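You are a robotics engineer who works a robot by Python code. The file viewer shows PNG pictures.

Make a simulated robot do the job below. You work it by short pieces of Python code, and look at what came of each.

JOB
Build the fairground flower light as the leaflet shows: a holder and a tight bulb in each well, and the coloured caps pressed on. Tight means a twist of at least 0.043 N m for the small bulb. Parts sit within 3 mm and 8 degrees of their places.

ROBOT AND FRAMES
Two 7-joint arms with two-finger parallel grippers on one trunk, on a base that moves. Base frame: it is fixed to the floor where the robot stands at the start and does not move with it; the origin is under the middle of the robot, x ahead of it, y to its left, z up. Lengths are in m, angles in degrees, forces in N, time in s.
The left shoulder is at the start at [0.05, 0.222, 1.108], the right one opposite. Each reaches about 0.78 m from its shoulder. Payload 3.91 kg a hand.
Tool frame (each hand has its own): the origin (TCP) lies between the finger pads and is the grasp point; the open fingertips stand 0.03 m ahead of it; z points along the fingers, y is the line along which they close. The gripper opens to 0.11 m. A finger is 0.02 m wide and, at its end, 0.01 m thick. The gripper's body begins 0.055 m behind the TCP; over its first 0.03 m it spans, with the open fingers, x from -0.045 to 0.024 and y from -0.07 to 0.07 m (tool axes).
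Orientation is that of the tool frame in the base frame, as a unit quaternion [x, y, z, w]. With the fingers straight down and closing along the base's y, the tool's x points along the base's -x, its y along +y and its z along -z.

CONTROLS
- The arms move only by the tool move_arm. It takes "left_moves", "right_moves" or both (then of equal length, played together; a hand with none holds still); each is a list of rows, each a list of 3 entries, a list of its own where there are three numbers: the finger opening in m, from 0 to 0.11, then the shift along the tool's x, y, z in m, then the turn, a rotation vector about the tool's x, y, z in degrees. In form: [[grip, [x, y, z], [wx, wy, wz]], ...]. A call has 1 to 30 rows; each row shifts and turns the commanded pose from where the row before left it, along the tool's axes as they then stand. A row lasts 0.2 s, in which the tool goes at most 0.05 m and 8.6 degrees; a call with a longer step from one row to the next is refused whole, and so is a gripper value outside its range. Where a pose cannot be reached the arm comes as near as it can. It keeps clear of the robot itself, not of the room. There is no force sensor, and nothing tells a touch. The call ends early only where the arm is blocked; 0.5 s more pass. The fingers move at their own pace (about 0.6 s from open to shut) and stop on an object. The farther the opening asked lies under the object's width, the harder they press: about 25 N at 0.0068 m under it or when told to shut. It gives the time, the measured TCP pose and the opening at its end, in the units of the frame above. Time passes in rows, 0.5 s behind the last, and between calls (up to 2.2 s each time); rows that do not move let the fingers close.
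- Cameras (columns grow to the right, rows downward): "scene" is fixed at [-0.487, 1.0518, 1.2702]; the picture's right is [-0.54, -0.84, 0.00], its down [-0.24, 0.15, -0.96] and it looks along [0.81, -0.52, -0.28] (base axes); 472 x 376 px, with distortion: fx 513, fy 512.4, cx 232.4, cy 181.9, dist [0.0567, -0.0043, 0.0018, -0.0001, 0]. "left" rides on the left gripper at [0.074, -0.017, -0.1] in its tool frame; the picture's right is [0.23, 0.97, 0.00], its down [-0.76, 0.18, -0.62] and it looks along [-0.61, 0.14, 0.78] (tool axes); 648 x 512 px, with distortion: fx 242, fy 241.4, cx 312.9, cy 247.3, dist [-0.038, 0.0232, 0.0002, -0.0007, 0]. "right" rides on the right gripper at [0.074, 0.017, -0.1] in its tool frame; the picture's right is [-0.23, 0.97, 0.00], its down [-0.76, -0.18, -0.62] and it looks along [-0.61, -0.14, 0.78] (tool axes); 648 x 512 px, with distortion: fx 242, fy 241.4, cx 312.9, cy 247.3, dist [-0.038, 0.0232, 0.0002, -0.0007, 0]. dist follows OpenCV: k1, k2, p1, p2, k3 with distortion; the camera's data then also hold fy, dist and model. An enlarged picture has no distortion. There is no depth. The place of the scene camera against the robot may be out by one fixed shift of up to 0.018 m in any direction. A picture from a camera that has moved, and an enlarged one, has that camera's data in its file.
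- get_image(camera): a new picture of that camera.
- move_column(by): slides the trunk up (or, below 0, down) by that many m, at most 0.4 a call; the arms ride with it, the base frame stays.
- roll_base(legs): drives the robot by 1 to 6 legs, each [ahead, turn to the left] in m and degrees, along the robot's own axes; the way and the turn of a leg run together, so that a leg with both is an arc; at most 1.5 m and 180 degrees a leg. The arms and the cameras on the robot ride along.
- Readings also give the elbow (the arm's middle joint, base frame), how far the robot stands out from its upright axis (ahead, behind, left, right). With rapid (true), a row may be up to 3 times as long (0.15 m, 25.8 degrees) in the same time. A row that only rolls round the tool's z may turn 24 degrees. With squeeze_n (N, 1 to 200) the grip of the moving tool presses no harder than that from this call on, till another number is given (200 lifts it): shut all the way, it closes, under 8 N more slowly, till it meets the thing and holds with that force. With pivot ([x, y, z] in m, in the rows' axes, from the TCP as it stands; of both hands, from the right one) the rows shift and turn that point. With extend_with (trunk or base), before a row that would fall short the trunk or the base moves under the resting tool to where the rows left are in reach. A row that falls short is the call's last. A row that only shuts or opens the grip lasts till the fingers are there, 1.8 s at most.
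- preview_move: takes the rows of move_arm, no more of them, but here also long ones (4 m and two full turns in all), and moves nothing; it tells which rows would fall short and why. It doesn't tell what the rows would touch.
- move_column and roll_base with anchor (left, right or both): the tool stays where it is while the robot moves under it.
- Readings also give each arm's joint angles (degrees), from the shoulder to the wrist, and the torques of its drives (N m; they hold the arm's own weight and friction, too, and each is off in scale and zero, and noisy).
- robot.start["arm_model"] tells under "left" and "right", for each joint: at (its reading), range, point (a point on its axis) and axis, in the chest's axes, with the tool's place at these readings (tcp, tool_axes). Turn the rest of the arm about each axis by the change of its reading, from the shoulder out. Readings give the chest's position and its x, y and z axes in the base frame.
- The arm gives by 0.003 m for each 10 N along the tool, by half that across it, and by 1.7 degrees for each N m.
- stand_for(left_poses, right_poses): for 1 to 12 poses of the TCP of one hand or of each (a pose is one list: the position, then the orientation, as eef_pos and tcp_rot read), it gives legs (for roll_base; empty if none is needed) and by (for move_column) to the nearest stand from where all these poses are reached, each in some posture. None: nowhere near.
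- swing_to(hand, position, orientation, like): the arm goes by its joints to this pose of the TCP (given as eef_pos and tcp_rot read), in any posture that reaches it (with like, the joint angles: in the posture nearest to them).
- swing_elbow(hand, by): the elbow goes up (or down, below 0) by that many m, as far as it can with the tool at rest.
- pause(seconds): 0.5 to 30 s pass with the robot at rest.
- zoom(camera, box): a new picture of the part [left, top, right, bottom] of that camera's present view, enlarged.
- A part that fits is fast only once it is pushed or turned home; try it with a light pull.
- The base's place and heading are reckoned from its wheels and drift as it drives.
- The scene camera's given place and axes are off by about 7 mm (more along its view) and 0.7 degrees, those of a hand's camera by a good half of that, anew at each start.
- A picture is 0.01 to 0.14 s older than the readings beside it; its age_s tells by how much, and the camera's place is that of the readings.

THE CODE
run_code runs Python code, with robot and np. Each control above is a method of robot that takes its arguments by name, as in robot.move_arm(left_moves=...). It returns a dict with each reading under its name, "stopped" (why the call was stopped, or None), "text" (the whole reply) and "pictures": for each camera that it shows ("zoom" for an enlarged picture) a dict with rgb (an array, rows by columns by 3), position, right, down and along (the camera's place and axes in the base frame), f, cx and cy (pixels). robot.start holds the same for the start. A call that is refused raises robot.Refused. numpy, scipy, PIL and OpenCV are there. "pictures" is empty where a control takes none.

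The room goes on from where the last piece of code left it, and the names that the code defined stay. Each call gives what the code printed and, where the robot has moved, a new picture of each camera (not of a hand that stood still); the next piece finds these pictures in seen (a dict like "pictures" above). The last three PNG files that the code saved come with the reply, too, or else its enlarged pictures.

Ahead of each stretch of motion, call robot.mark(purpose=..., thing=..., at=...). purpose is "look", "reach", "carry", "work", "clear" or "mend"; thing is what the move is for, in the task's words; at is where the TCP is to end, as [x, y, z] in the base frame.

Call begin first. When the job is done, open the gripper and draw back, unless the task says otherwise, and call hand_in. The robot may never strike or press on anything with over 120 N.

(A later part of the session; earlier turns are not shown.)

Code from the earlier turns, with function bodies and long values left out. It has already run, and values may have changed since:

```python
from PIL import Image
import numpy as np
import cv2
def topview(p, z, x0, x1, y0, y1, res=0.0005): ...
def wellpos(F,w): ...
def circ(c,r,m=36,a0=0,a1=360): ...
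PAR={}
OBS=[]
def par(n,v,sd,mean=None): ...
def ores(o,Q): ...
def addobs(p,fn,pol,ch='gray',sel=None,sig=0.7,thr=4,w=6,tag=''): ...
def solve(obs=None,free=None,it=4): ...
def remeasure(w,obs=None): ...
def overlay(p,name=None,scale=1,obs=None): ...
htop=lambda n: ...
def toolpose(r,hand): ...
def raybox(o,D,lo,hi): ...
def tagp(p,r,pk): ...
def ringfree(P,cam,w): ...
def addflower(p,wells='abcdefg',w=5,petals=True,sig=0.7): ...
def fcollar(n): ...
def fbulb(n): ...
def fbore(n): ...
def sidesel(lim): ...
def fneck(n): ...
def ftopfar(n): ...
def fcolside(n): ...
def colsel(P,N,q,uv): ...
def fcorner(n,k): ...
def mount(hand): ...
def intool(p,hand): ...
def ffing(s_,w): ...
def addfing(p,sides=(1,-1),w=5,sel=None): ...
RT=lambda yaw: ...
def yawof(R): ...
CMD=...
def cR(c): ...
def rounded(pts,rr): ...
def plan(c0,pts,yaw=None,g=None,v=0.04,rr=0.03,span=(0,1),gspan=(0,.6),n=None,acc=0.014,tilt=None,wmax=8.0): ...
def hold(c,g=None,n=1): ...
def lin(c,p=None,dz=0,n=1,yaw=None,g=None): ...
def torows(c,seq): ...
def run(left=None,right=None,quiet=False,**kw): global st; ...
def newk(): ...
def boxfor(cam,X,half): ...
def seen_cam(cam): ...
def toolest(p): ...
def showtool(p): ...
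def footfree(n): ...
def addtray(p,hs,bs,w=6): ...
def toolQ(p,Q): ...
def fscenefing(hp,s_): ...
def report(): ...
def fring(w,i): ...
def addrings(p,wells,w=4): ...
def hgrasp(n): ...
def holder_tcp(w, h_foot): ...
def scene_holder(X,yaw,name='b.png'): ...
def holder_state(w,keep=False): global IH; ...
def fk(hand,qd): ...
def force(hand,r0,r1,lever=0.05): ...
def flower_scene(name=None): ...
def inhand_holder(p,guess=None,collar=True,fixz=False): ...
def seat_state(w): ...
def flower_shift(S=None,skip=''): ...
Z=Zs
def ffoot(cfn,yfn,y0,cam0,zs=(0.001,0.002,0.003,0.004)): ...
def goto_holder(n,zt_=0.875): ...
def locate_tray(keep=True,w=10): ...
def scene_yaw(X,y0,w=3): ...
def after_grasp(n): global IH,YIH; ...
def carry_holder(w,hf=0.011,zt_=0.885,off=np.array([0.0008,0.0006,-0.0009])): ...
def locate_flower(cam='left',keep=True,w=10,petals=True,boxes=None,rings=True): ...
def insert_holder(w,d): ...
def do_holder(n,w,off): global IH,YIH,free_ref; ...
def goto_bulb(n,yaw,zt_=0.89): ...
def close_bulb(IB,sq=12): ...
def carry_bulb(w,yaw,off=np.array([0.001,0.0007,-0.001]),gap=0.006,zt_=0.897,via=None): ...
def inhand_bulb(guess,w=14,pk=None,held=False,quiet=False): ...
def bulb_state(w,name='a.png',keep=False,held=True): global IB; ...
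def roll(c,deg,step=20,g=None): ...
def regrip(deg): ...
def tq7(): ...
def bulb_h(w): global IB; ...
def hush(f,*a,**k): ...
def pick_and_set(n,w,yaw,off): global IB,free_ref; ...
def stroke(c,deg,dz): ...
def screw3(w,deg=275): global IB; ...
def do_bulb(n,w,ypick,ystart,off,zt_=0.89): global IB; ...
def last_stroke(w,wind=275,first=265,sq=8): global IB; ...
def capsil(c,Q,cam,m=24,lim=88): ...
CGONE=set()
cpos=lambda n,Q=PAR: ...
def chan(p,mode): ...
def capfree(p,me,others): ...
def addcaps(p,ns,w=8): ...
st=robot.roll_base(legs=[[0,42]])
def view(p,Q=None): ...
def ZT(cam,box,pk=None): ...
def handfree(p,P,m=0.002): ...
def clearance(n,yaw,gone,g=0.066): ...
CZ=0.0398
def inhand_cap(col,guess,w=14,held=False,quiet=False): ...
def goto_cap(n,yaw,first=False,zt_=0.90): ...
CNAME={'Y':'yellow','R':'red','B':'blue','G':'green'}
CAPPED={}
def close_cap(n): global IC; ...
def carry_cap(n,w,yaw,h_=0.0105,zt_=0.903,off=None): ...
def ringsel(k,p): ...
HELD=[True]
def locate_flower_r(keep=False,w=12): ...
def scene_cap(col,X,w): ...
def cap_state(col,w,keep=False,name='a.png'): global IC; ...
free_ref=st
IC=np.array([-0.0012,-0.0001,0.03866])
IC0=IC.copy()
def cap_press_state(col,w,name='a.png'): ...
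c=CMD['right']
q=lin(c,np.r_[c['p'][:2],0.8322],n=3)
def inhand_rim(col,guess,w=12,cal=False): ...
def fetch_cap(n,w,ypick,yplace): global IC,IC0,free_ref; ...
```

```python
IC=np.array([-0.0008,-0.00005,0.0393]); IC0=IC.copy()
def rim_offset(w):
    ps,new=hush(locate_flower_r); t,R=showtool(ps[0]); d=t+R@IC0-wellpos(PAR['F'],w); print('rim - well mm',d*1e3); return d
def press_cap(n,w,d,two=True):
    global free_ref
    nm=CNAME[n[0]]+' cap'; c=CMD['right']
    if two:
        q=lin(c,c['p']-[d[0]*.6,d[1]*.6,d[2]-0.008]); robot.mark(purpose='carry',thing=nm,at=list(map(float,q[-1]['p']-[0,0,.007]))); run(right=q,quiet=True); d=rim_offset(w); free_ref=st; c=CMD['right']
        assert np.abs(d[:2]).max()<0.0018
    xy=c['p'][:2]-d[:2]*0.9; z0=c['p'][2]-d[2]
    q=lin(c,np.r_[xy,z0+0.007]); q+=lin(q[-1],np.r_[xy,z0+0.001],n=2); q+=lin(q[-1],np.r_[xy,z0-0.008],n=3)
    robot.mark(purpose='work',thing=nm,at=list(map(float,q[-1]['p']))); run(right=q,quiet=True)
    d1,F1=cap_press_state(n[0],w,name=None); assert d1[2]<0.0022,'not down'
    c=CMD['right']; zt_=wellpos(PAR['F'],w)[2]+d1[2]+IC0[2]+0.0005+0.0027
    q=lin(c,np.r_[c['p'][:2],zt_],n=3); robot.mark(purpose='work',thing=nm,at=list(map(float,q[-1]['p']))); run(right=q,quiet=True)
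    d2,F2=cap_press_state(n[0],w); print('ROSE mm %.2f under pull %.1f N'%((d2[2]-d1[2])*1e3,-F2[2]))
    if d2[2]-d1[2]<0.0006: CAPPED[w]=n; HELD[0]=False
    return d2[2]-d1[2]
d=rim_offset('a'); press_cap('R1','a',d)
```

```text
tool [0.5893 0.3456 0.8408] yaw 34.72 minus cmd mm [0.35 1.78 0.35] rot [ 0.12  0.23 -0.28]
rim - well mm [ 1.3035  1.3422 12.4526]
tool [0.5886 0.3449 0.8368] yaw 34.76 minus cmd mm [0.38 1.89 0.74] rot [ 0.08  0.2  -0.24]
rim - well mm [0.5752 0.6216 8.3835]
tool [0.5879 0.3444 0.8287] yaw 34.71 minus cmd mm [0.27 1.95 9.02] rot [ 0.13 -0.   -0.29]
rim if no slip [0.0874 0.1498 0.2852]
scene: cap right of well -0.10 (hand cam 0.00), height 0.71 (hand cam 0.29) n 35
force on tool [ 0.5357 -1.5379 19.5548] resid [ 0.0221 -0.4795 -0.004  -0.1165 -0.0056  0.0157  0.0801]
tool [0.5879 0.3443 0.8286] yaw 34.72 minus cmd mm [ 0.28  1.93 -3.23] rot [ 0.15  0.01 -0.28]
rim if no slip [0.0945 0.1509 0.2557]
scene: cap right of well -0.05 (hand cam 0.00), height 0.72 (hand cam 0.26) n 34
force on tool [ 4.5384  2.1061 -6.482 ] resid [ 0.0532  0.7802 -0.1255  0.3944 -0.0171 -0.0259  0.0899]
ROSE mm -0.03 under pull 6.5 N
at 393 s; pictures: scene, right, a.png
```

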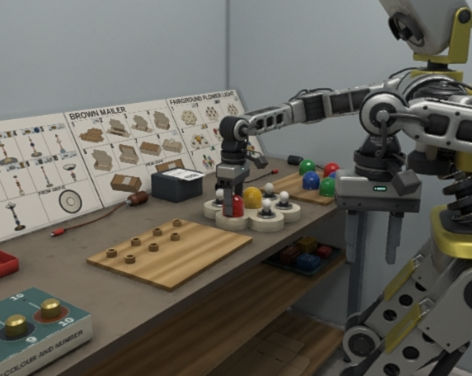

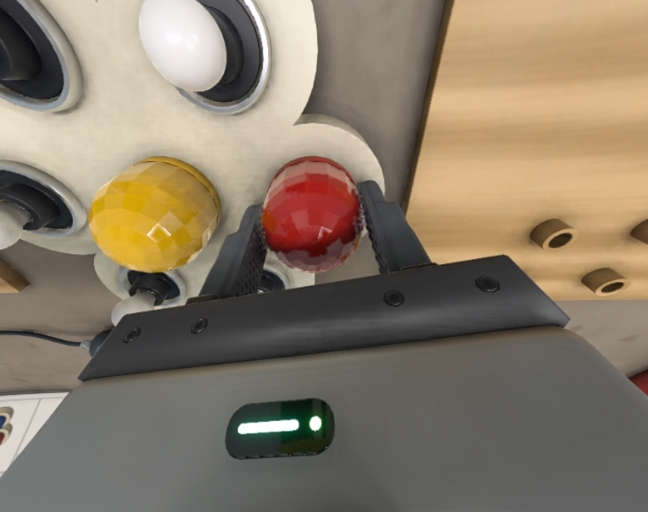

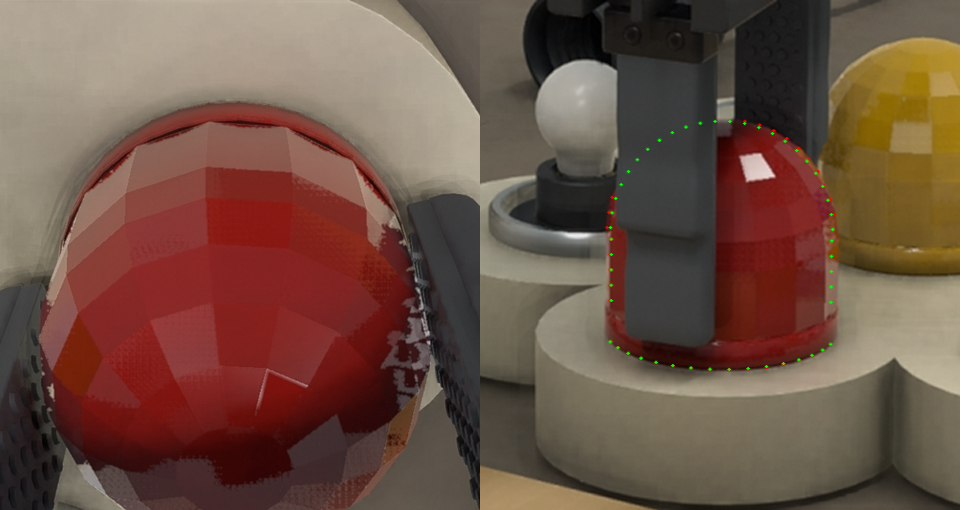

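```python
def fetch_cap(n,w,ypick,yplace,off=None):
    global IC,IC0,free_ref
    goto_cap(n,ypick); IC,im=inhand_cap(n[0],[0,0,CZ]); assert np.abs(IC[:2]).max()<0.005; print('elbow',st['right_elbow'])
    c=CMD['right']; tgt=c['p']+cR(c)@np.array([IC[0],IC[1],0])*0.8; z=np.clip(IC[2]+0.0003,0.0385,0.041)
    robot.mark(purpose='reach',thing=CNAME[n[0]]+' cap',at=list(map(float,tgt)))
    q=lin(c,tgt,g=0.063); q+=hold(q[-1],g=0.046); run(right=q,quiet=True); CGONE.add(n); HELD[0]=True
    assert 0.054<st['right_width']<0.059,st['right_width']
    IC,im=inhand_rim(n[0],np.array([0,0,z])); IC0=IC.copy(); assert abs(IC[1])<0.0005
    carry_cap(n,w,yplace,off=off); free_ref=st
    d=rim_offset(w); scene_cap(n[0],wellpos(PAR['F'],w)+d,w); assert np.abs(d[:2]).max()<0.004; return d
def do_cap(n,w,ypick,yplace,off=None):
    d=fetch_cap(n,w,ypick,yplace,off); return press_cap(n,w,d,two=np.abs(d[:2]).max()>0.0012)
do_cap('R2','e',0,25,np.array([-0.001,0.0006,-0.0008]))
```

```text
right t 398.2 rows 22 cmd [ 0.7725 -0.1755  0.813 ] 0.0 err mm [-2.3 -2.2 -0.7] rot [-0.11  0.23 -0.46] w 0.0657 
   q [67.1, 99.1, -91.2, 96.7, -89.1, 66.0, -140.6] tq [4.23, 4.67, 5.42, -1.04, -0.11, -0.07, 0.03] chest [0.1881, 0.044, 1.1086]
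cap in hand [-0.0231 -0.6421 40.1491] [0.0812 0.0503 0.1226] n 56 mad 0.56
elbow [0.5531, -0.3274, 1.1209]
rim in hand [-0.1426  0.0287] r [28.9525] n 39 mad 0.16
right t 402.7 rows 17 cmd [0.6536 0.1802 0.8408] 25.0 err mm [-1.1 -1.6  0.8] rot [ 0.36 -0.04 -0.29] w 0.0568 
   q [74.1, 48.6, -84.9, 103.5, -101.8, 85.5, -108.2] tq [12.17, 1.12, 5.45, 0.31, -0.07, -0.11, 0.04] chest [0.1897, 0.0441, 1.1133]
tool [0.6532 0.1806 0.8411] yaw 25.02 minus cmd mm [-0.38  0.41  0.23] rot [0.2  0.12 0.02]
rim - well mm [ 0.527  -0.0476 11.5279]
scene: cap right of well 0.89 (hand cam -0.24), height 11.58 (hand cam 11.53) n 29
tool [0.6524 0.1808 0.8304] yaw 24.97 minus cmd mm [-0.71  0.6   9.07] rot [ 0.18 -0.13 -0.03]
rim if no slip [-0.0918  0.1628  0.8453]
scene: cap right of well 1.25 (hand cam 0.00), height 1.00 (hand cam 0.85) n 24
force on tool [-3.8252 -2.4458 19.541 ] resid [-0.54   -0.6736  0.3519 -0.117  -0.0111  0.0363 -0.0698]
tool [0.6524 0.1808 0.8304] yaw 24.98 minus cmd mm [-0.67  0.6  -3.19] rot [ 0.15 -0.1  -0.02]
rim if no slip [-0.0746  0.1565  0.8572]
scene: cap right of well 1.26 (hand cam 0.00), height 1.07 (hand cam 0.86) n 24
force on tool [ 2.2113  1.3655 -8.236 ] resid [-0.1686  0.3619  0.0472  0.1408 -0.0119 -0.011  -0.0001]
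ROSE mm 0.01 under pull 8.2 N
at 405 s; pictures: scene, right, a.png
```

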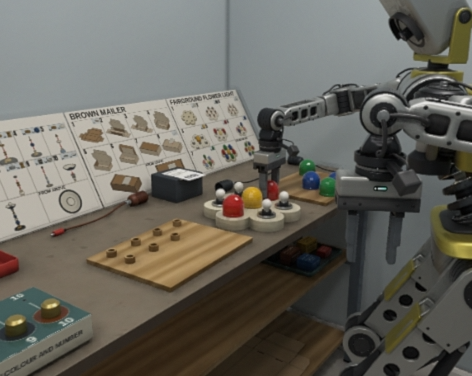

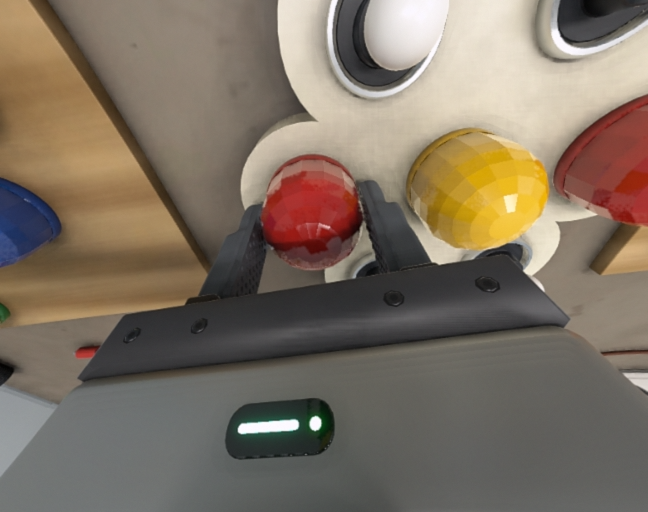

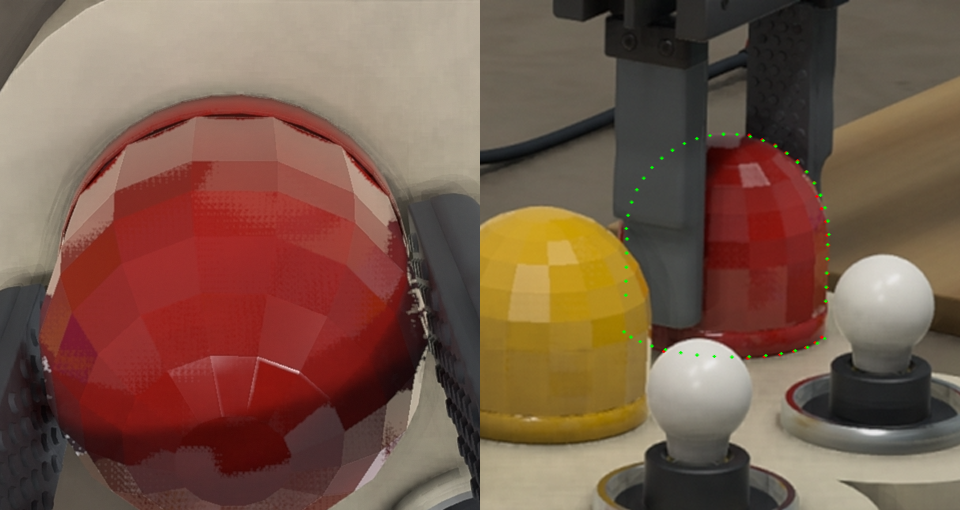

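```python
import inspect
def press_cap(n,w,d,two=True):
    global free_ref
    nm=CNAME[n[0]]+' cap'; c=CMD['right']
    if two:
        q=lin(c,c['p']-[d[0]*.7,d[1]*.7,d[2]-0.008]); robot.mark(purpose='carry',thing=nm,at=list(map(float,q[-1]['p']-[0,0,.007]))); run(right=q,quiet=True); d=rim_offset(w); free_ref=st; c=CMD['right']
        assert np.abs(d[:2]).max()<0.0018
    xy=c['p'][:2]-d[:2]*0.9; z0=c['p'][2]-d[2]
    q=lin(c,np.r_[xy,z0+0.007]); q+=lin(q[-1],np.r_[xy,z0+0.001],n=2); q+=lin(q[-1],np.r_[xy,z0-0.008],n=3)
    robot.mark(purpose='work',thing=nm,at=list(map(float,q[-1]['p']))); run(right=q,quiet=True)
    d1,F1=cap_press_state(n[0],w,name=None); assert d1[2]<0.0022,'not down'
    c=CMD['right']; zt_=z0+d1[2]+0.0025
    q=lin(c,np.r_[c['p'][:2],zt_],n=3); robot.mark(purpose='work',thing=nm,at=list(map(float,q[-1]['p']))); run(right=q,quiet=True)
    d2,F2=cap_press_state(n[0],w); print('ROSE mm %.2f under pull %.1f N'%((d2[2]-d1[2])*1e3,-F2[2]))
    if d2[2]-d1[2]<0.0006: CAPPED[w]=n; HELD[0]=False
    return d2[2]-d1[2]
do_cap('B1','f',25,25,np.array([-0.0007,0.0005,-0.0005]))
```

```text
right t 408.7 rows 14 cmd [ 0.7194 -0.0361  0.813 ] 25.0 err mm [-2.6 -0.7 -1.2] rot [ 0.02 -0.11 -0.18] w 0.066 
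   q [64.3, 85.9, -84.8, 111.3, -99.6, 71.5, -136.1] tq [6.8, 4.07, 5.07, -0.42, -0.04, -0.02, -0.01] chest [0.1892, 0.0442, 1.1123]
cap in hand [ 1.2413 -0.5118 40.2647] [0.0795 0.0461 0.1156] n 65 mad 0.65
elbow [0.5977, -0.2808, 1.0991]
rim in hand [ 0.659  -0.0071] r [28.9525] n 40 mad 0.25
right t 412.8 rows 15 cmd [0.7089 0.2494 0.8407] 25.0 err mm [-1.7 -2.2  0.5] rot [ 0.02 -0.11 -0.18] w 0.0567 
   q [77.7, 34.8, -85.2, 78.3, -99.6, 85.6, -119.5] tq [14.27, 0.26, 5.67, -0.21, -0.07, -0.08, -0.08] chest [0.1877, 0.0441, 1.1093]
tool [0.7074 0.2501 0.8413] yaw 24.97 minus cmd mm [-1.54  0.72  0.64] rot [ 0.1  -0.07 -0.03]
rim - well mm [-0.7925  0.2961 11.6375]
scene: cap right of well 0.77 (hand cam 0.18), height 11.98 (hand cam 11.64) n 24
tool [0.708  0.2496 0.831 ] yaw 24.89 minus cmd mm [-1.57  0.48  9.94] rot [ 0.06 -0.09 -0.11]
rim if no slip [-0.0995 -0.2387  1.3029]
scene: cap right of well 0.89 (hand cam 0.00), height 1.37 (hand cam 1.30) n 16
force on tool [-4.2579  0.3998 16.587 ] resid [ 0.011   0.3193  0.1486 -0.5141  0.0892 -0.0185 -0.01  ]
tool [0.708  0.2496 0.831 ] yaw 24.88 minus cmd mm [-1.57  0.49 -1.82] rot [ 0.02 -0.07 -0.12]
rim if no slip [-0.1095 -0.2601  1.3403]
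scene: cap right of well 0.90 (hand cam 0.00), height 1.41 (hand cam 1.34) n 17
force on tool [ 1.3832  2.483  -4.9572] resid [ 0.4075  0.7712 -0.3627  0.258   0.0102 -0.036   0.0598]
ROSE mm 0.04 under pull 5.0 N
at 415 s; pictures: scene, right, a.png
```

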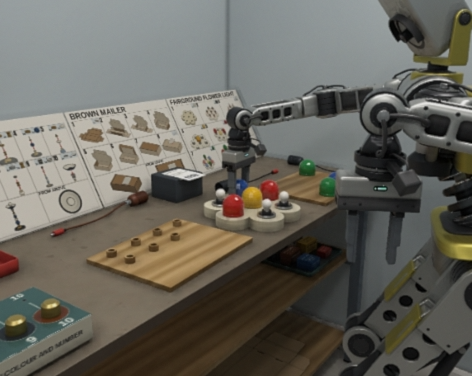

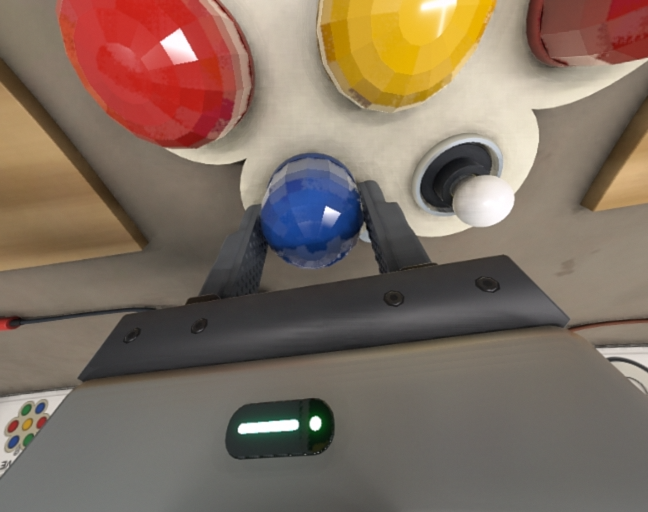

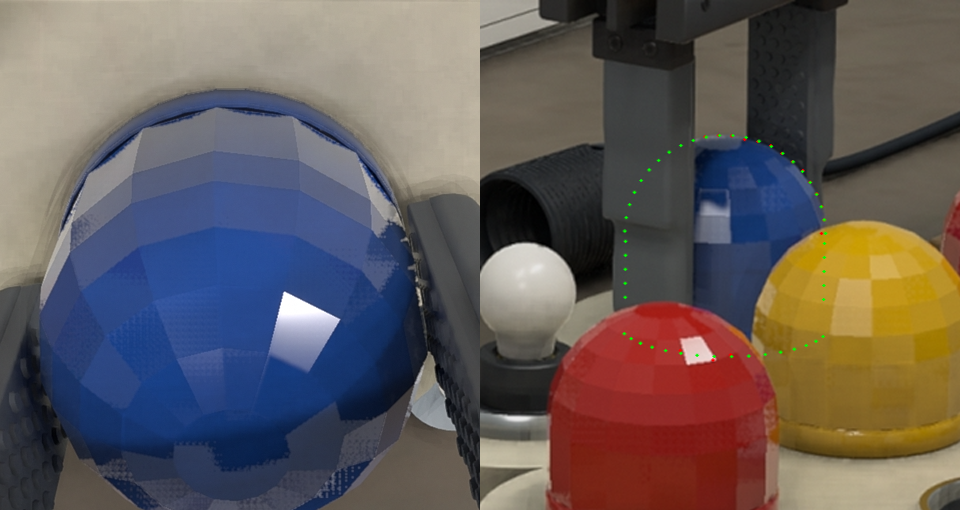

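```python
print(clearance('B2',-20,CGONE)*1e3)
do_cap('B2','b',-20,30,np.array([-0.0003,0.0012,0.0]))
```

```text
17.412179035656397
right t 418.9 rows 17 cmd [ 0.6719 -0.1     0.813 ] -20.0 err mm [-0.1 -2.5 -2.1] rot [ 0.04  0.23 -0.15] w 0.0655 
   q [64.2, 100.9, -90.9, 122.5, -100.5, 65.5, -94.1] tq [3.95, 4.18, 4.57, -0.29, -0.06, -0.03, 0.04] chest [0.1892, 0.0435, 1.1093]
cap in hand [ 2.2145 -0.5411 41.6006] [0.0813 0.0526 0.1317] n 56 mad 0.99
elbow [0.5473, -0.3314, 1.1233]
rim in hand [ 0.6252 -0.706 ] r [28.9525] n 40 mad 1.38
Traceback (most recent call last):
  File "code84", line 3, in <module>
    do_cap('B2','b',-20,30,np.array([-0.0003,0.0012,0.0]))
    ~~~~~~^^^^^^^^^^^^^^^^^^^^^^^^^^^^^^^^^^^^^^^^^^^^^^^^
  File "code82", line 13, in do_cap
    d=fetch_cap(n,w,ypick,yplace,off); return press_cap(n,w,d,two=np.abs(d[:2]).max()>0.0012)
  File "code82", line 9, in fetch_cap
    IC,im=inhand_rim(n[0],np.array([0,0,z])); IC0=IC.copy(); assert abs(IC[1])<0.0005
                                                                    ^^^^^^^^^^^^^^^^^
AssertionError
at 420 s; pictures: scene, right, 1022_zoom.png, 1024_zoom.png
```

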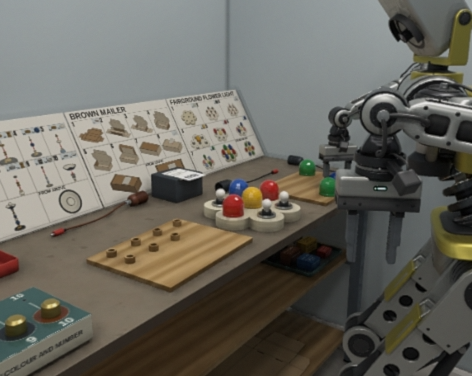

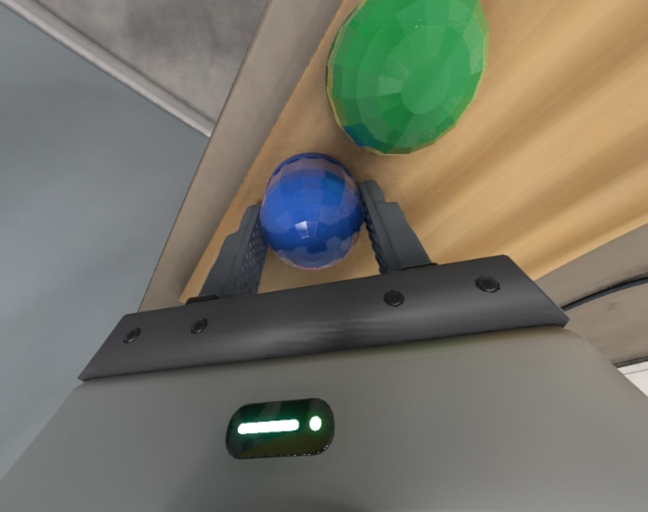

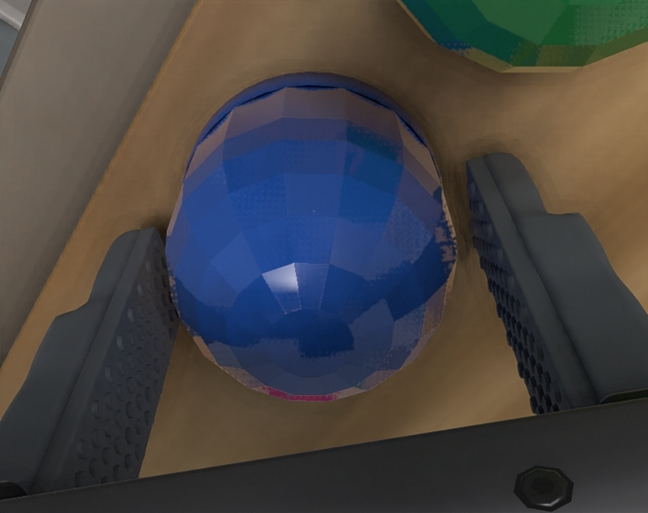

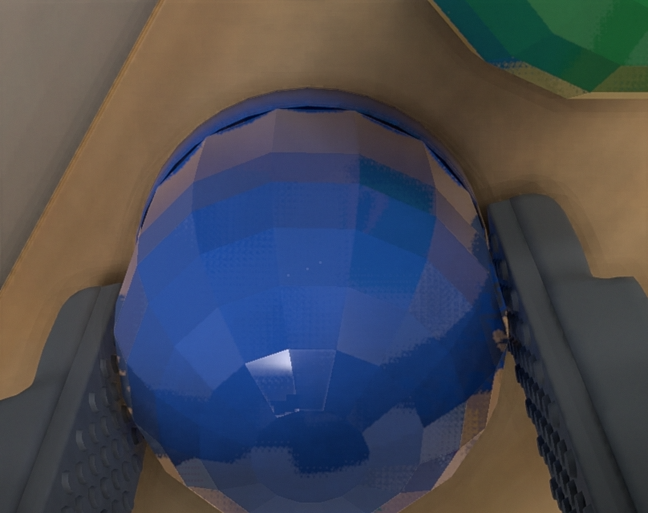

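```python
def inhand_rim(col,guess,w=12,cal=False):
    C=ZT('right',[230,130,400,264],None); q=intool(C,'right'); q['tool']=(np.zeros(3),np.eye(3)); n0=len(OBS); best=None
    f=lambda Q,c:circ(np.r_[Q['ir'],guess[2]-0.0005],Q['rr2'][0],40,13-62,13+66)
    for ch,pol in ((col,-1),('r',+1),('rb',+1)):
        par('ir',guess[:2],[.004,.004])
        o=addobs(q,f,pol,ch=ch,w=w,thr=1.5,sel=lambda P,N,qq,uv:handfree(dict(q,position=qq['position']),P,m=0.0012)); del OBS[n0:]
        if o is None: continue
        o['sig']=4; solve([o],free={'ir'}); o['sig']=1; remeasure(5,[o]); solve([o],free={'ir'}); remeasure(3,[o]); solve([o],free={'ir'})
        if o['ok'].sum()<20: continue
        mad=np.median(np.abs(ores(o,PAR))); print('  ',ch,PAR['ir']*1e3,'n',o['ok'].sum(),'mad %.2f'%mad); sc=mad+abs(PAR['ir'][1])*1e3
        if best is None or sc<best[0]: best=(sc,PAR['ir'].copy(),overlay(q,obs=[o]))
    print('rim in hand',best[1]*1e3); return np.r_[best[1],guess[2]],best[2]
IC,im=inhand_rim('B',np.array([0.0008,0,0.040])); IC0=IC.copy(); assert abs(IC[1])<0.0005
carry_cap('B2','b',30,off=np.array([-0.0003,0.0012,0.0])); free_ref=st
d=rim_offset('b'); b=scene_cap('B',wellpos(PAR['F'],'b')+d,'b'); Image.fromarray(np.hstack([im[:510,80:560],b[:,80:560]])).save('a.png')
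```

```text
B [ 0.8792 -0.6633] n 40 mad 1.32
   r [ 1.1666 -0.0665] n 40 mad 0.23
   rb [ 1.0609 -0.1588] n 40 mad 0.40
rim in hand [ 1.1666 -0.0665]
right t 423.5 rows 18 cmd [0.5349 0.2754 0.8396] 30.0 err mm [-0.1 -2.7 -0.4] rot [-0.03  0.11 -0.34] w 0.0567 
   q [75.6, 25.4, -88.0, 100.8, -103.5, 88.4, -92.7] tq [12.95, 0.14, 5.74, 0.74, -0.08, -0.09, 0.01] chest [0.1907, 0.043, 1.1108]
tool [0.5345 0.2754 0.8397] yaw 29.97 minus cmd mm [-0.39 -0.04  0.1 ] rot [-0.13  0.08 -0.03]
rim - well mm [-0.1457 -1.3344 10.6051]
scene: cap right of well 1.24 (hand cam 1.20), height 10.67 (hand cam 10.61) n 40
at 424 s; pictures: scene, right, a.png
```

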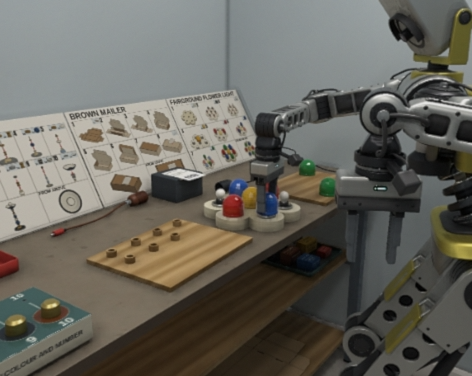

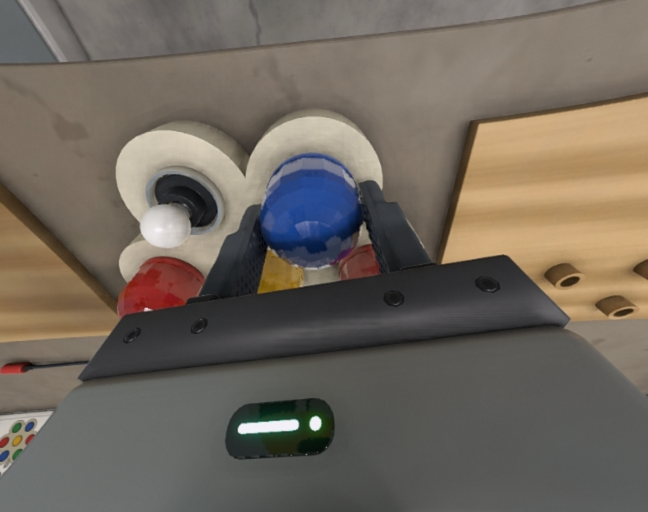

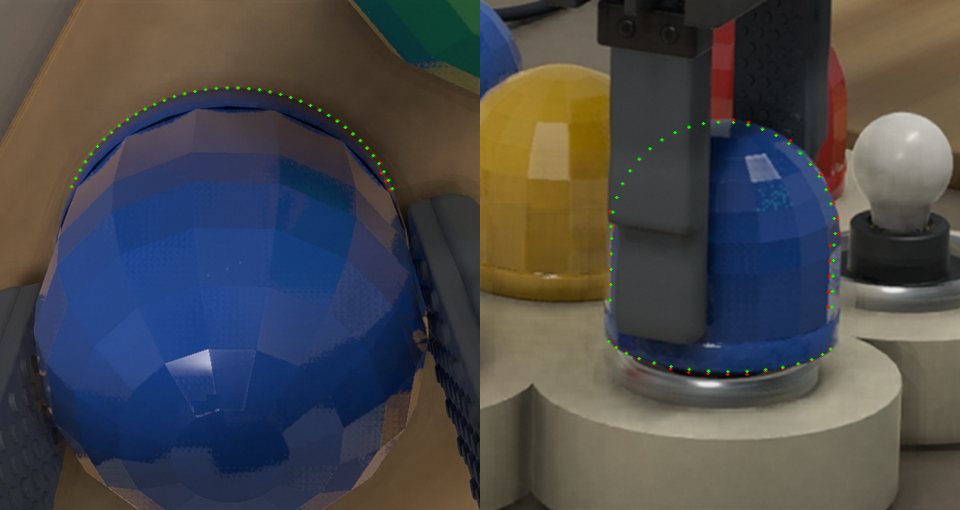

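```python
press_cap('B2','b',d,two=True)
```

```text
tool [0.5346 0.2769 0.8366] yaw 29.93 minus cmd mm [-0.43  0.59 -0.38] rot [-0.1   0.06 -0.07]
rim - well mm [-0.0648  0.2566  7.5174]
tool [0.5345 0.2767 0.8296] yaw 29.92 minus cmd mm [-0.51  0.57  8.08] rot [-0.04 -0.06 -0.08]
rim if no slip [-0.0116  0.05    0.46  ]
scene: cap right of well -0.02 (hand cam 0.00), height 0.66 (hand cam 0.46) n 39
force on tool [-3.1196 -3.2617 17.7597] resid [-0.3043 -0.6117  0.2805 -0.3654  0.0274  0.0275  0.0102]
tool [0.5346 0.2767 0.8295] yaw 29.93 minus cmd mm [-0.48  0.57 -2.9 ] rot [-0.05 -0.05 -0.07]
rim if no slip [0.0141 0.0358 0.4401]
scene: cap right of well -0.04 (hand cam 0.00), height 0.68 (hand cam 0.44) n 39
force on tool [ 1.3782  0.8    -8.4532] resid [ 0.2839  0.1446 -0.1189 -0.0595  0.0192 -0.0134  0.0899]
ROSE mm -0.02 under pull 8.5 N
at 426 s; pictures: scene, right, a.png
```

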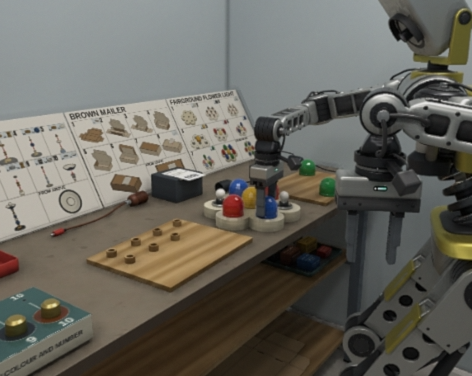

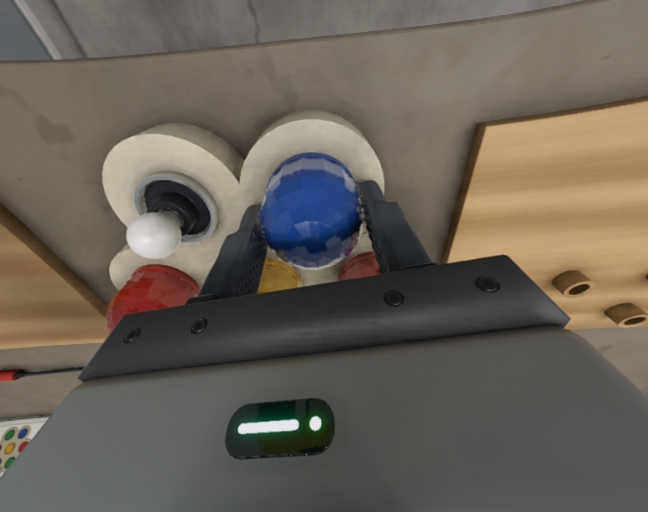

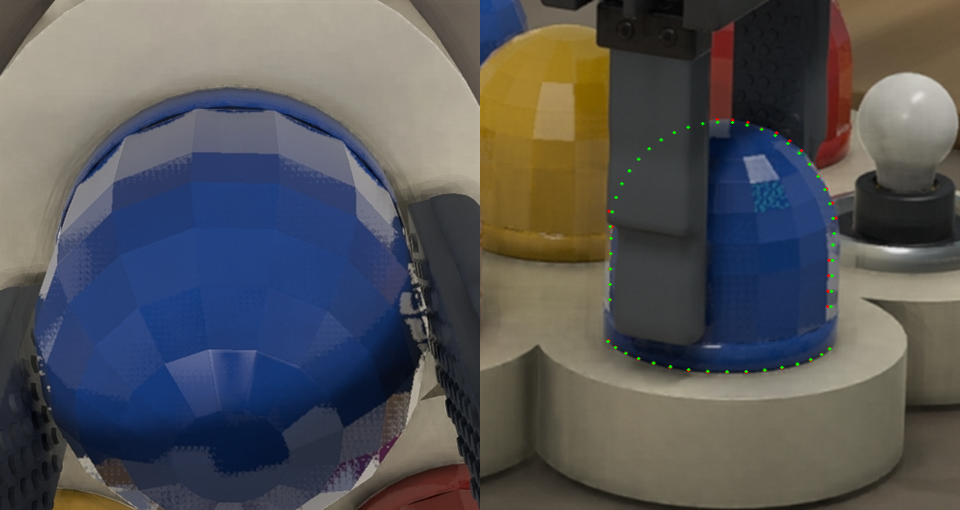

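```python
def fetch_cap(n,w,ypick,yplace,off=None):
    global IC,IC0,free_ref
    goto_cap(n,ypick); IC,im=inhand_cap(n[0],[0,0,CZ]); assert np.abs(IC[:2]).max()<0.005
    c=CMD['right']; tgt=c['p']+cR(c)@np.array([IC[0],IC[1],0])*0.8; z=np.clip((IC[2]+0.0003+CZ)/2,0.039,0.0405)
    robot.mark(purpose='reach',thing=CNAME[n[0]]+' cap',at=list(map(float,tgt)))
    q=lin(c,tgt,g=0.063); q+=hold(q[-1],g=0.046); run(right=q,quiet=True); CGONE.add(n); HELD[0]=True
    assert 0.054<st['right_width']<0.059,st['right_width']
    IC,im=inhand_rim(n[0],np.array([0,0,z])); IC0=IC.copy(); assert abs(IC[1])<0.0005
    carry_cap(n,w,yplace,off=off); free_ref=st
    d=rim_offset(w); scene_cap(n[0],wellpos(PAR['F'],w)+d,w); assert np.abs(d[:2]).max()<0.004; return d
OFFR=np.array([-0.0014,0.0005,-0.0007])
do_cap('G2','g',10,35,np.array([-0.0008,0.001,0.0]))
```

```text
right t 431.4 rows 22 cmd [ 0.8528 -0.1335  0.8127] 10.0 err mm [-3.  -3.  -1.6] rot [ 0.35 -0.08 -0.24] w 0.0659 
   q [65.2, 82.3, -83.5, 74.1, -87.9, 71.6, -156.7] tq [7.59, 5.95, 5.12, -1.06, -0.06, -0.05, 0.05] chest [0.1886, 0.044, 1.1136]
cap in hand [-0.0368 -0.7022 38.5828] [0.0873 0.0473 0.1143] n 63 mad 0.75
   G [ 0.3855 -0.0276] n 39 mad 0.41
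   r [ 0.5721 -0.0394] n 38 mad 0.19
   rb [ 0.4894 -0.0842] n 39 mad 0.28
rim in hand [ 0.5721 -0.0394]
right t 436.5 rows 20 cmd [0.6768 0.3309 0.8389] 35.0 err mm [ 0.8 -1.8  0.5] rot [ 0.11  0.03 -0.31] w 0.0566 
   q [77.9, 18.2, -84.4, 62.2, -101.0, 86.0, -129.3] tq [16.15, 0.53, 5.25, 0.21, -0.07, -0.06, 0.03] chest [0.1884, 0.0433, 1.1114]
tool [0.6769 0.3319 0.8395] yaw 35.02 minus cmd mm [0.15 1.04 0.54] rot [0.19 0.12 0.02]
rim - well mm [ 0.8684  0.1674 11.0389]
scene: cap right of well -0.57 (hand cam -0.61), height 10.96 (hand cam 11.04) n 28
tool [0.6756 0.3317 0.8301] yaw 34.92 minus cmd mm [-0.44  0.94 10.19] rot [ 0.3   0.16 -0.08]
rim if no slip [-0.5302  0.0001  1.6527]
scene: cap right of well -0.22 (hand cam 0.00), height 1.28 (hand cam 1.65) n 26
force on tool [-1.3957 -1.9123 20.2665] resid [ 0.2964 -1.131  -0.2981 -0.0153 -0.0494  0.0307 -0.0799]
tool [0.6756 0.3317 0.83  ] yaw 34.95 minus cmd mm [-0.39  0.97 -2.  ] rot [ 0.31  0.18 -0.05]
rim if no slip [-0.4951  0.0275  1.6116]
scene: cap right of well -0.11 (hand cam 0.00), height 1.23 (hand cam 1.61) n 26
force on tool [ 3.3692  2.2914 -2.8958] resid [ 0.1951 -0.1344 -0.2113  0.1013 -0.0136  0.001  -0.0001]
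ROSE mm -0.04 under pull 2.9 N
at 439 s; pictures: scene, right, a.png
```

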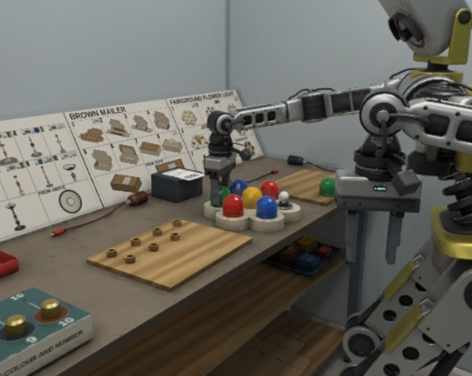

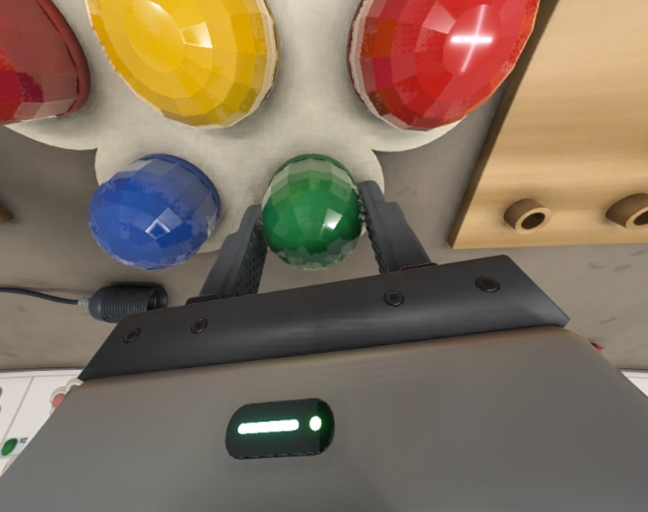

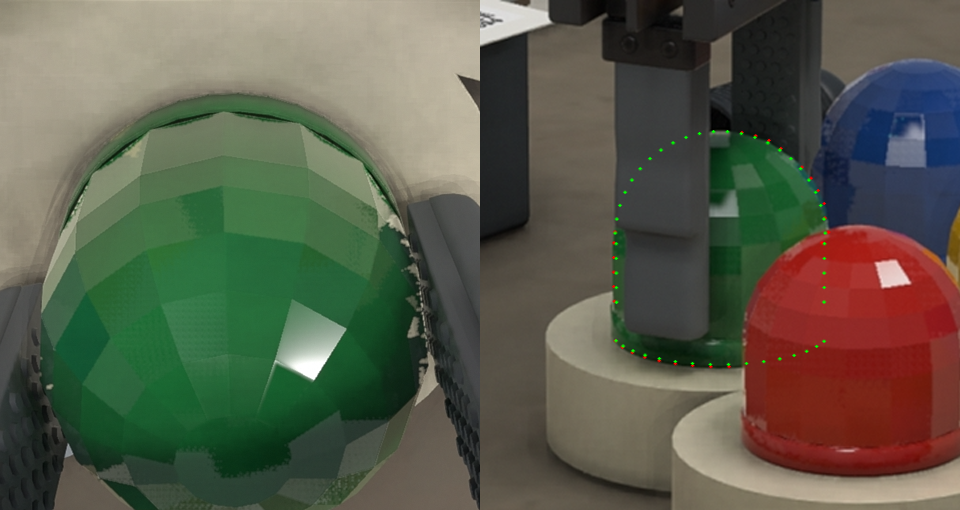

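```python
c=CMD['right']; q=lin(c,dz=0.0016); robot.mark(purpose='work',thing='green cap',at=list(map(float,q[-1]['p']))); run(right=q,quiet=True)
cap_press_state('G','g',name=None); Image.new('RGB',(8,8)).save('a.png')
```

```text
tool [0.6756 0.3317 0.8301] yaw 34.95 minus cmd mm [-0.4   0.97 -3.59] rot [ 0.3   0.17 -0.05]
rim if no slip [-0.498   0.0195  1.6199]
scene: cap right of well -0.10 (hand cam 0.00), height 1.28 (hand cam 1.62) n 26
force on tool [ 4.4269  2.2464 -5.0851] resid [ 0.5091 -1.1185 -0.5537  0.1898 -0.0678  0.0278  0.0399]
at 439 s; pictures: scene, a.png
```

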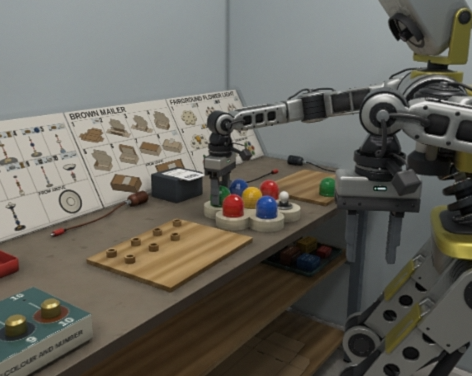

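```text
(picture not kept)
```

```python
do_cap('G1','d',15,28,np.array([-0.0005,0.0005,-0.0002]))
```

```text
right t 443.4 rows 18 cmd [ 0.6359 -0.0347  0.8127] 15.0 err mm [-1.5 -1.5 -0.9] rot [-0.01  0.11 -0.52] w 0.0655 
   q [63.6, 90.7, -89.2, 129.3, -106.5, 70.2, -111.3] tq [4.91, 3.78, 4.26, 0.2, -0.1, -0.02, 0.06] chest [0.1866, 0.0443, 1.1114]
cap in hand [-0.2408 -0.4403 42.74  ] [0.083  0.0512 0.1363] n 57 mad 1.02
   G [ 0.5662 -0.1173] n 40 mad 0.28
   r [ 0.7681 -0.0857] n 40 mad 0.18
   rb [0.4538 0.1562] n 39 mad 0.99
rim in hand [ 0.7681 -0.0857]
right t 447.5 rows 14 cmd [0.5668 0.194  0.8403] 28.0 err mm [-1.5 -1.2  0.6] rot [-0.14  0.08 -0.23] w 0.0566 
   q [73.0, 42.4, -86.0, 114.6, -104.4, 88.5, -94.1] tq [11.33, 0.37, 5.34, 0.03, -0.06, -0.07, -0.02] chest [0.1874, 0.0438, 1.1122]
tool [0.5671 0.1938 0.8409] yaw 27.99 minus cmd mm [ 0.3  -0.19  0.65] rot [-0.16  0.18 -0.01]
rim - well mm [ 0.6679 -0.8015 11.3541]
scene: cap right of well -0.40 (hand cam 0.32), height 11.53 (hand cam 11.35) n 35
tool [0.5665 0.1946 0.8295] yaw 27.97 minus cmd mm [ 0.24 -0.08  8.59] rot [-0.09  0.14 -0.03]
rim if no slip [ 0.0422  0.0745 -0.0571]
scene: cap right of well 0.27 (hand cam 0.00), height 0.80 (hand cam 0.00) n 30
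force on tool [-2.8636 -4.1317 18.9756] resid [-0.237  -0.2888 -0.1024  0.436  -0.0785  0.0217  0.0303]
tool [0.5665 0.1946 0.8295] yaw 27.96 minus cmd mm [ 0.25 -0.07 -1.84] rot [-0.12  0.13 -0.04]
rim if no slip [ 0.0581  0.0728 -0.0505]
scene: cap right of well 0.18 (hand cam 0.00), height 0.75 (hand cam 0.00) n 30
force on tool [ 1.031  -1.3059 -5.6334] resid [-0.1064  0.3296 -0.3488  0.8502 -0.1257 -0.0008  0.0601]
ROSE mm 0.01 under pull 5.6 N
at 450 s; pictures: scene, right, a.png
```

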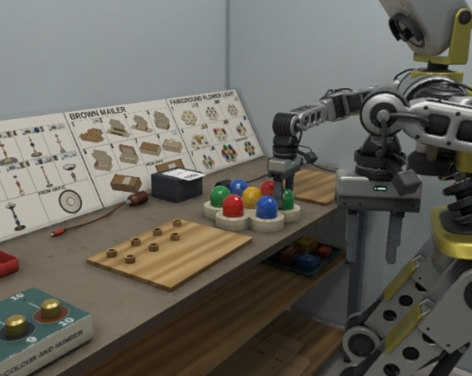

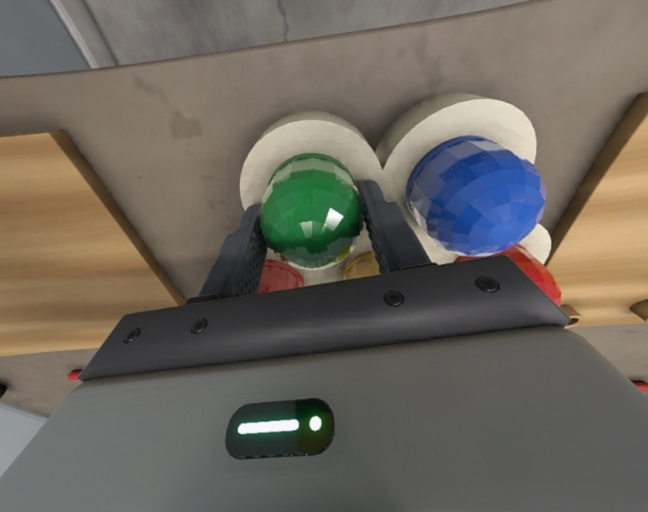

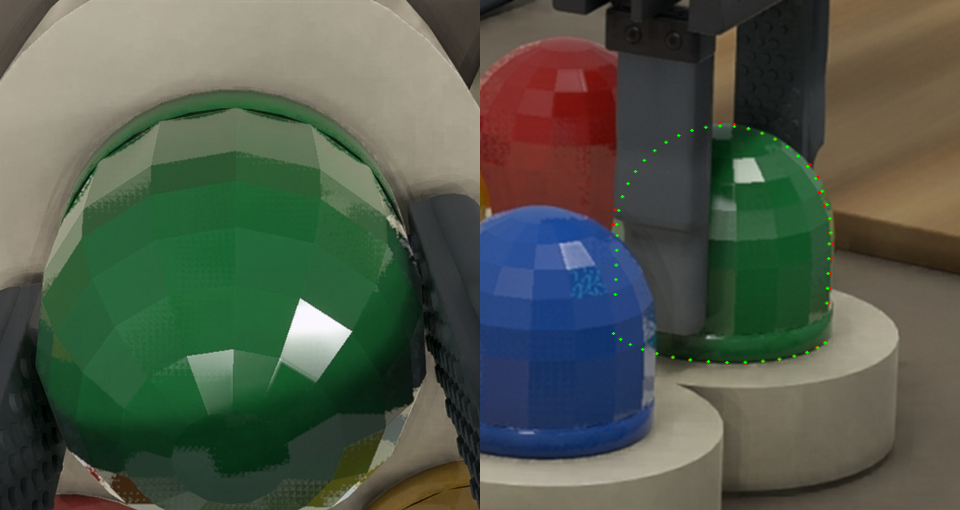

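```python
c=CMD['right']; tgt=np.array([0.545,0.175,1.0]); q=hold(c,g=0.068); q2=plan(q[-1],[np.r_[c['p'][:2],0.93],tgt],v=0.04,rr=0.04,acc=0.012)
for x in q2: x['g']=0.11 if x['p'][2]>0.9 else 0.068
robot.mark(purpose='clear',thing='green cap',at=list(map(float,tgt))); run(right=q+q2)
S=Z('scene',[198,170,308,238]); n0=len(OBS); ob=[]
for k,n in CAPPED.items():
    par('cz'+k,[0.0005],[.003]); others=(lambda k:lambda:[wellpos(PAR['F'],j) for j in CAPPED if j!=k])(k)
    def sel(P,N,q,uv,others=others): return capfree(S,None,others)(P,N,q,uv)&(np.abs(N[:,2])>0.6)
    o=addobs(S,(lambda k:lambda Q,c:capsil(wellpos(Q['F'],k)+[0,0,Q['cz'+k][0]],Q,c,m=40))(k),-1,ch=n[0],w=4,thr=5,sel=sel)
    if o: ob.append(o)
del OBS[n0:]; fr={'cz'+k for k in CAPPED}; solve(ob,free=fr); remeasure(2.5,ob); solve(ob,free=fr)
print({k:(CAPPED[k],round(float(PAR['cz'+k][0])*1e3,2)) for k in CAPPED}); flower_shift()
Rz_=ZT('right',[190,90,450,295],None); L_=Z('scene',[205,110,270,170])
top=topview(view(dict(Rz_,pk=None)),0.81,0.46,0.79,0.10,0.43,0.00065)
a=np.hstack([cv2.resize(S['rgb'],(638,508),interpolation=cv2.INTER_CUBIC),top[:508],cv2.resize(L_['rgb'],(638,508),interpolation=cv2.INTER_CUBIC)]); Image.fromarray(a).save('a.png')
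```

```text
right t 452.2 rows 9 cmd [0.545 0.175 1.   ] 28.0 err mm [-2.3 -2.3 -1. ] rot [ 0.22  0.06 -0.12] w 0.11 
   q [93.5, 43.5, -77.7, 121.5, -80.0, 101.0, -86.8] tq [11.11, -0.64, 5.49, -1.8, 0.02, 0.07, -0.05] chest [0.1896, 0.0441, 1.1116]
{'c': ('Y', 0.73), 'a': ('R1', 1.86), 'e': ('R2', 0.39), 'f': ('B1', 0.9), 'b': ('B2', 1.75), 'g': ('G2', -0.16), 'd': ('G1', 1.22)}
flower shift mm [ 1.0859 -0.7607] deg 0.01
at 452 s; pictures: scene, right, a.png
```

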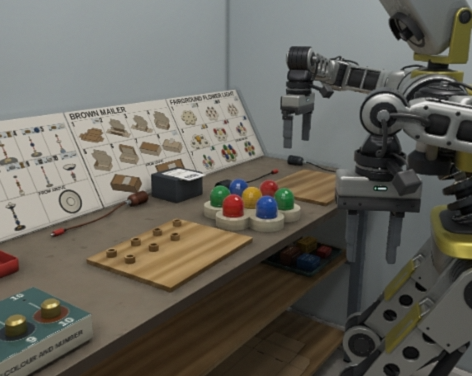

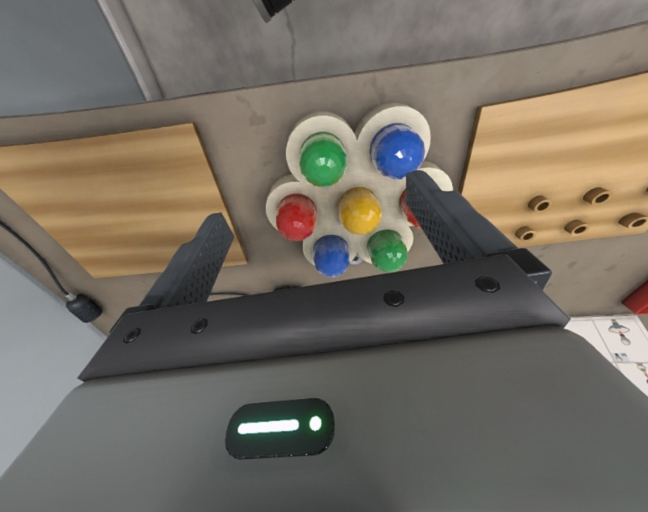

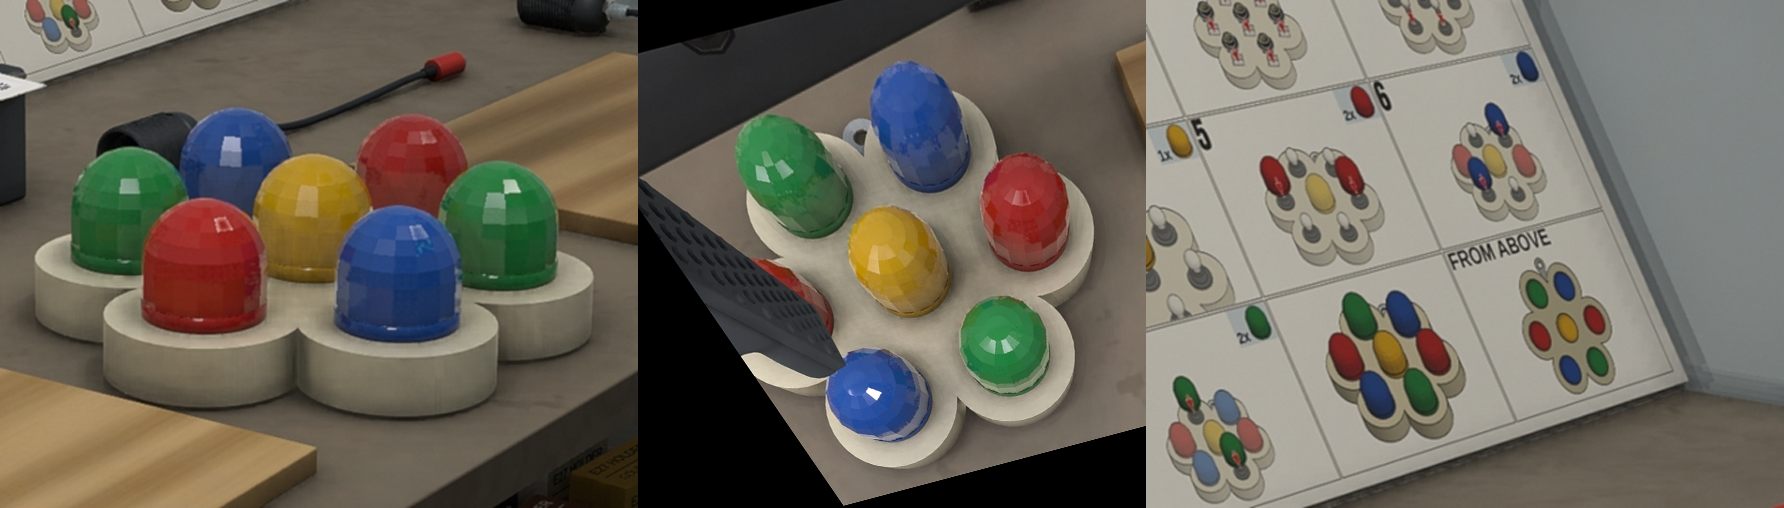

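```python
ims=[]
for k in 'abdcgef':
    print(k,CAPPED[k],end=' '); ims.append(scene_cap(CAPPED[k][0],wellpos(PAR['F'],k)+[0,0,0.0006],k))
S=Z('scene',[212,188,292,232]); Image.fromarray(cv2.resize(S['rgb'],None,fx=2.2,fy=2.2,interpolation=cv2.INTER_CUBIC)).save('a.png')
```

```text
a R1 scene: cap right of well -0.23 (hand cam 0.00), height 0.96 (hand cam 0.60) n 47
b B2 scene: cap right of well -0.07 (hand cam 0.00), height 0.89 (hand cam 0.60) n 49
d G1 scene: cap right of well 0.19 (hand cam 0.00), height 1.01 (hand cam 0.60) n 41
c Y scene: cap right of well -0.70 (hand cam 0.00), height 0.83 (hand cam 0.60) n 30
g G2 scene: cap right of well -0.62 (hand cam 0.00), height 0.73 (hand cam 0.60) n 35
e R2 scene: cap right of well -0.05 (hand cam 0.00), height 1.03 (hand cam 0.60) n 27
f B1 scene: cap right of well 0.54 (hand cam 0.00), height 1.12 (hand cam 0.60) n 28
at 452 s; pictures: a.png
```

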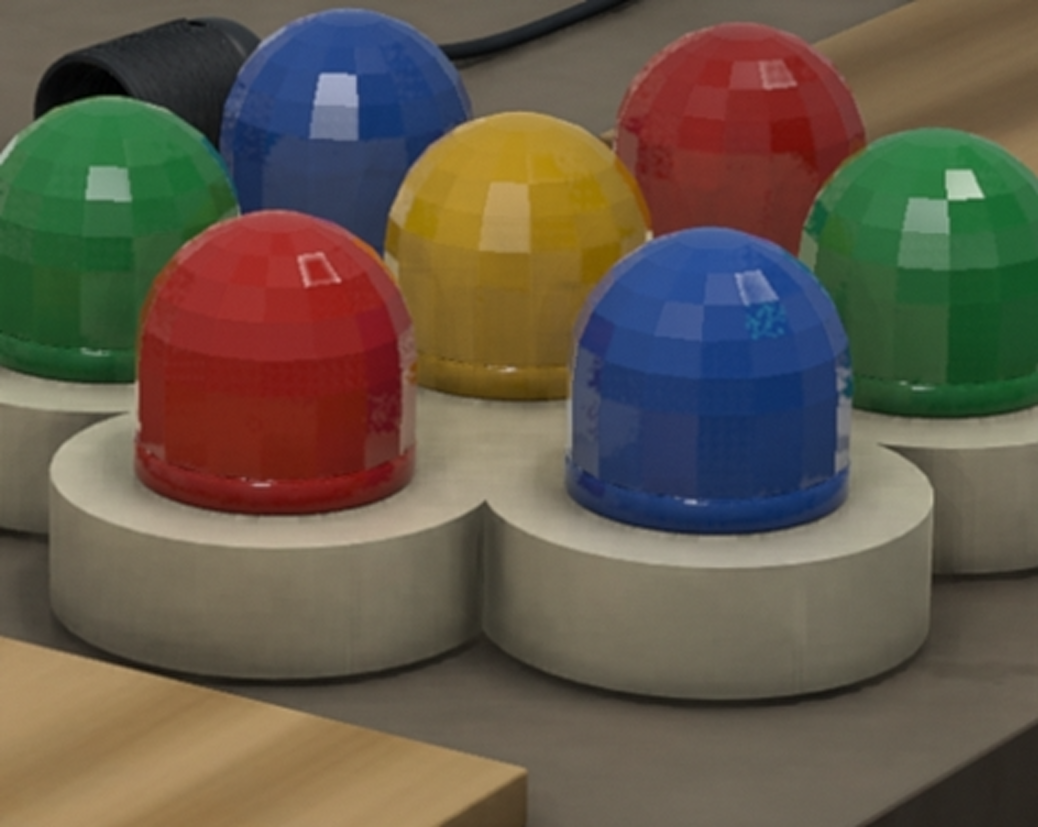

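Request:
hand_in()

```text
Handed in.
```

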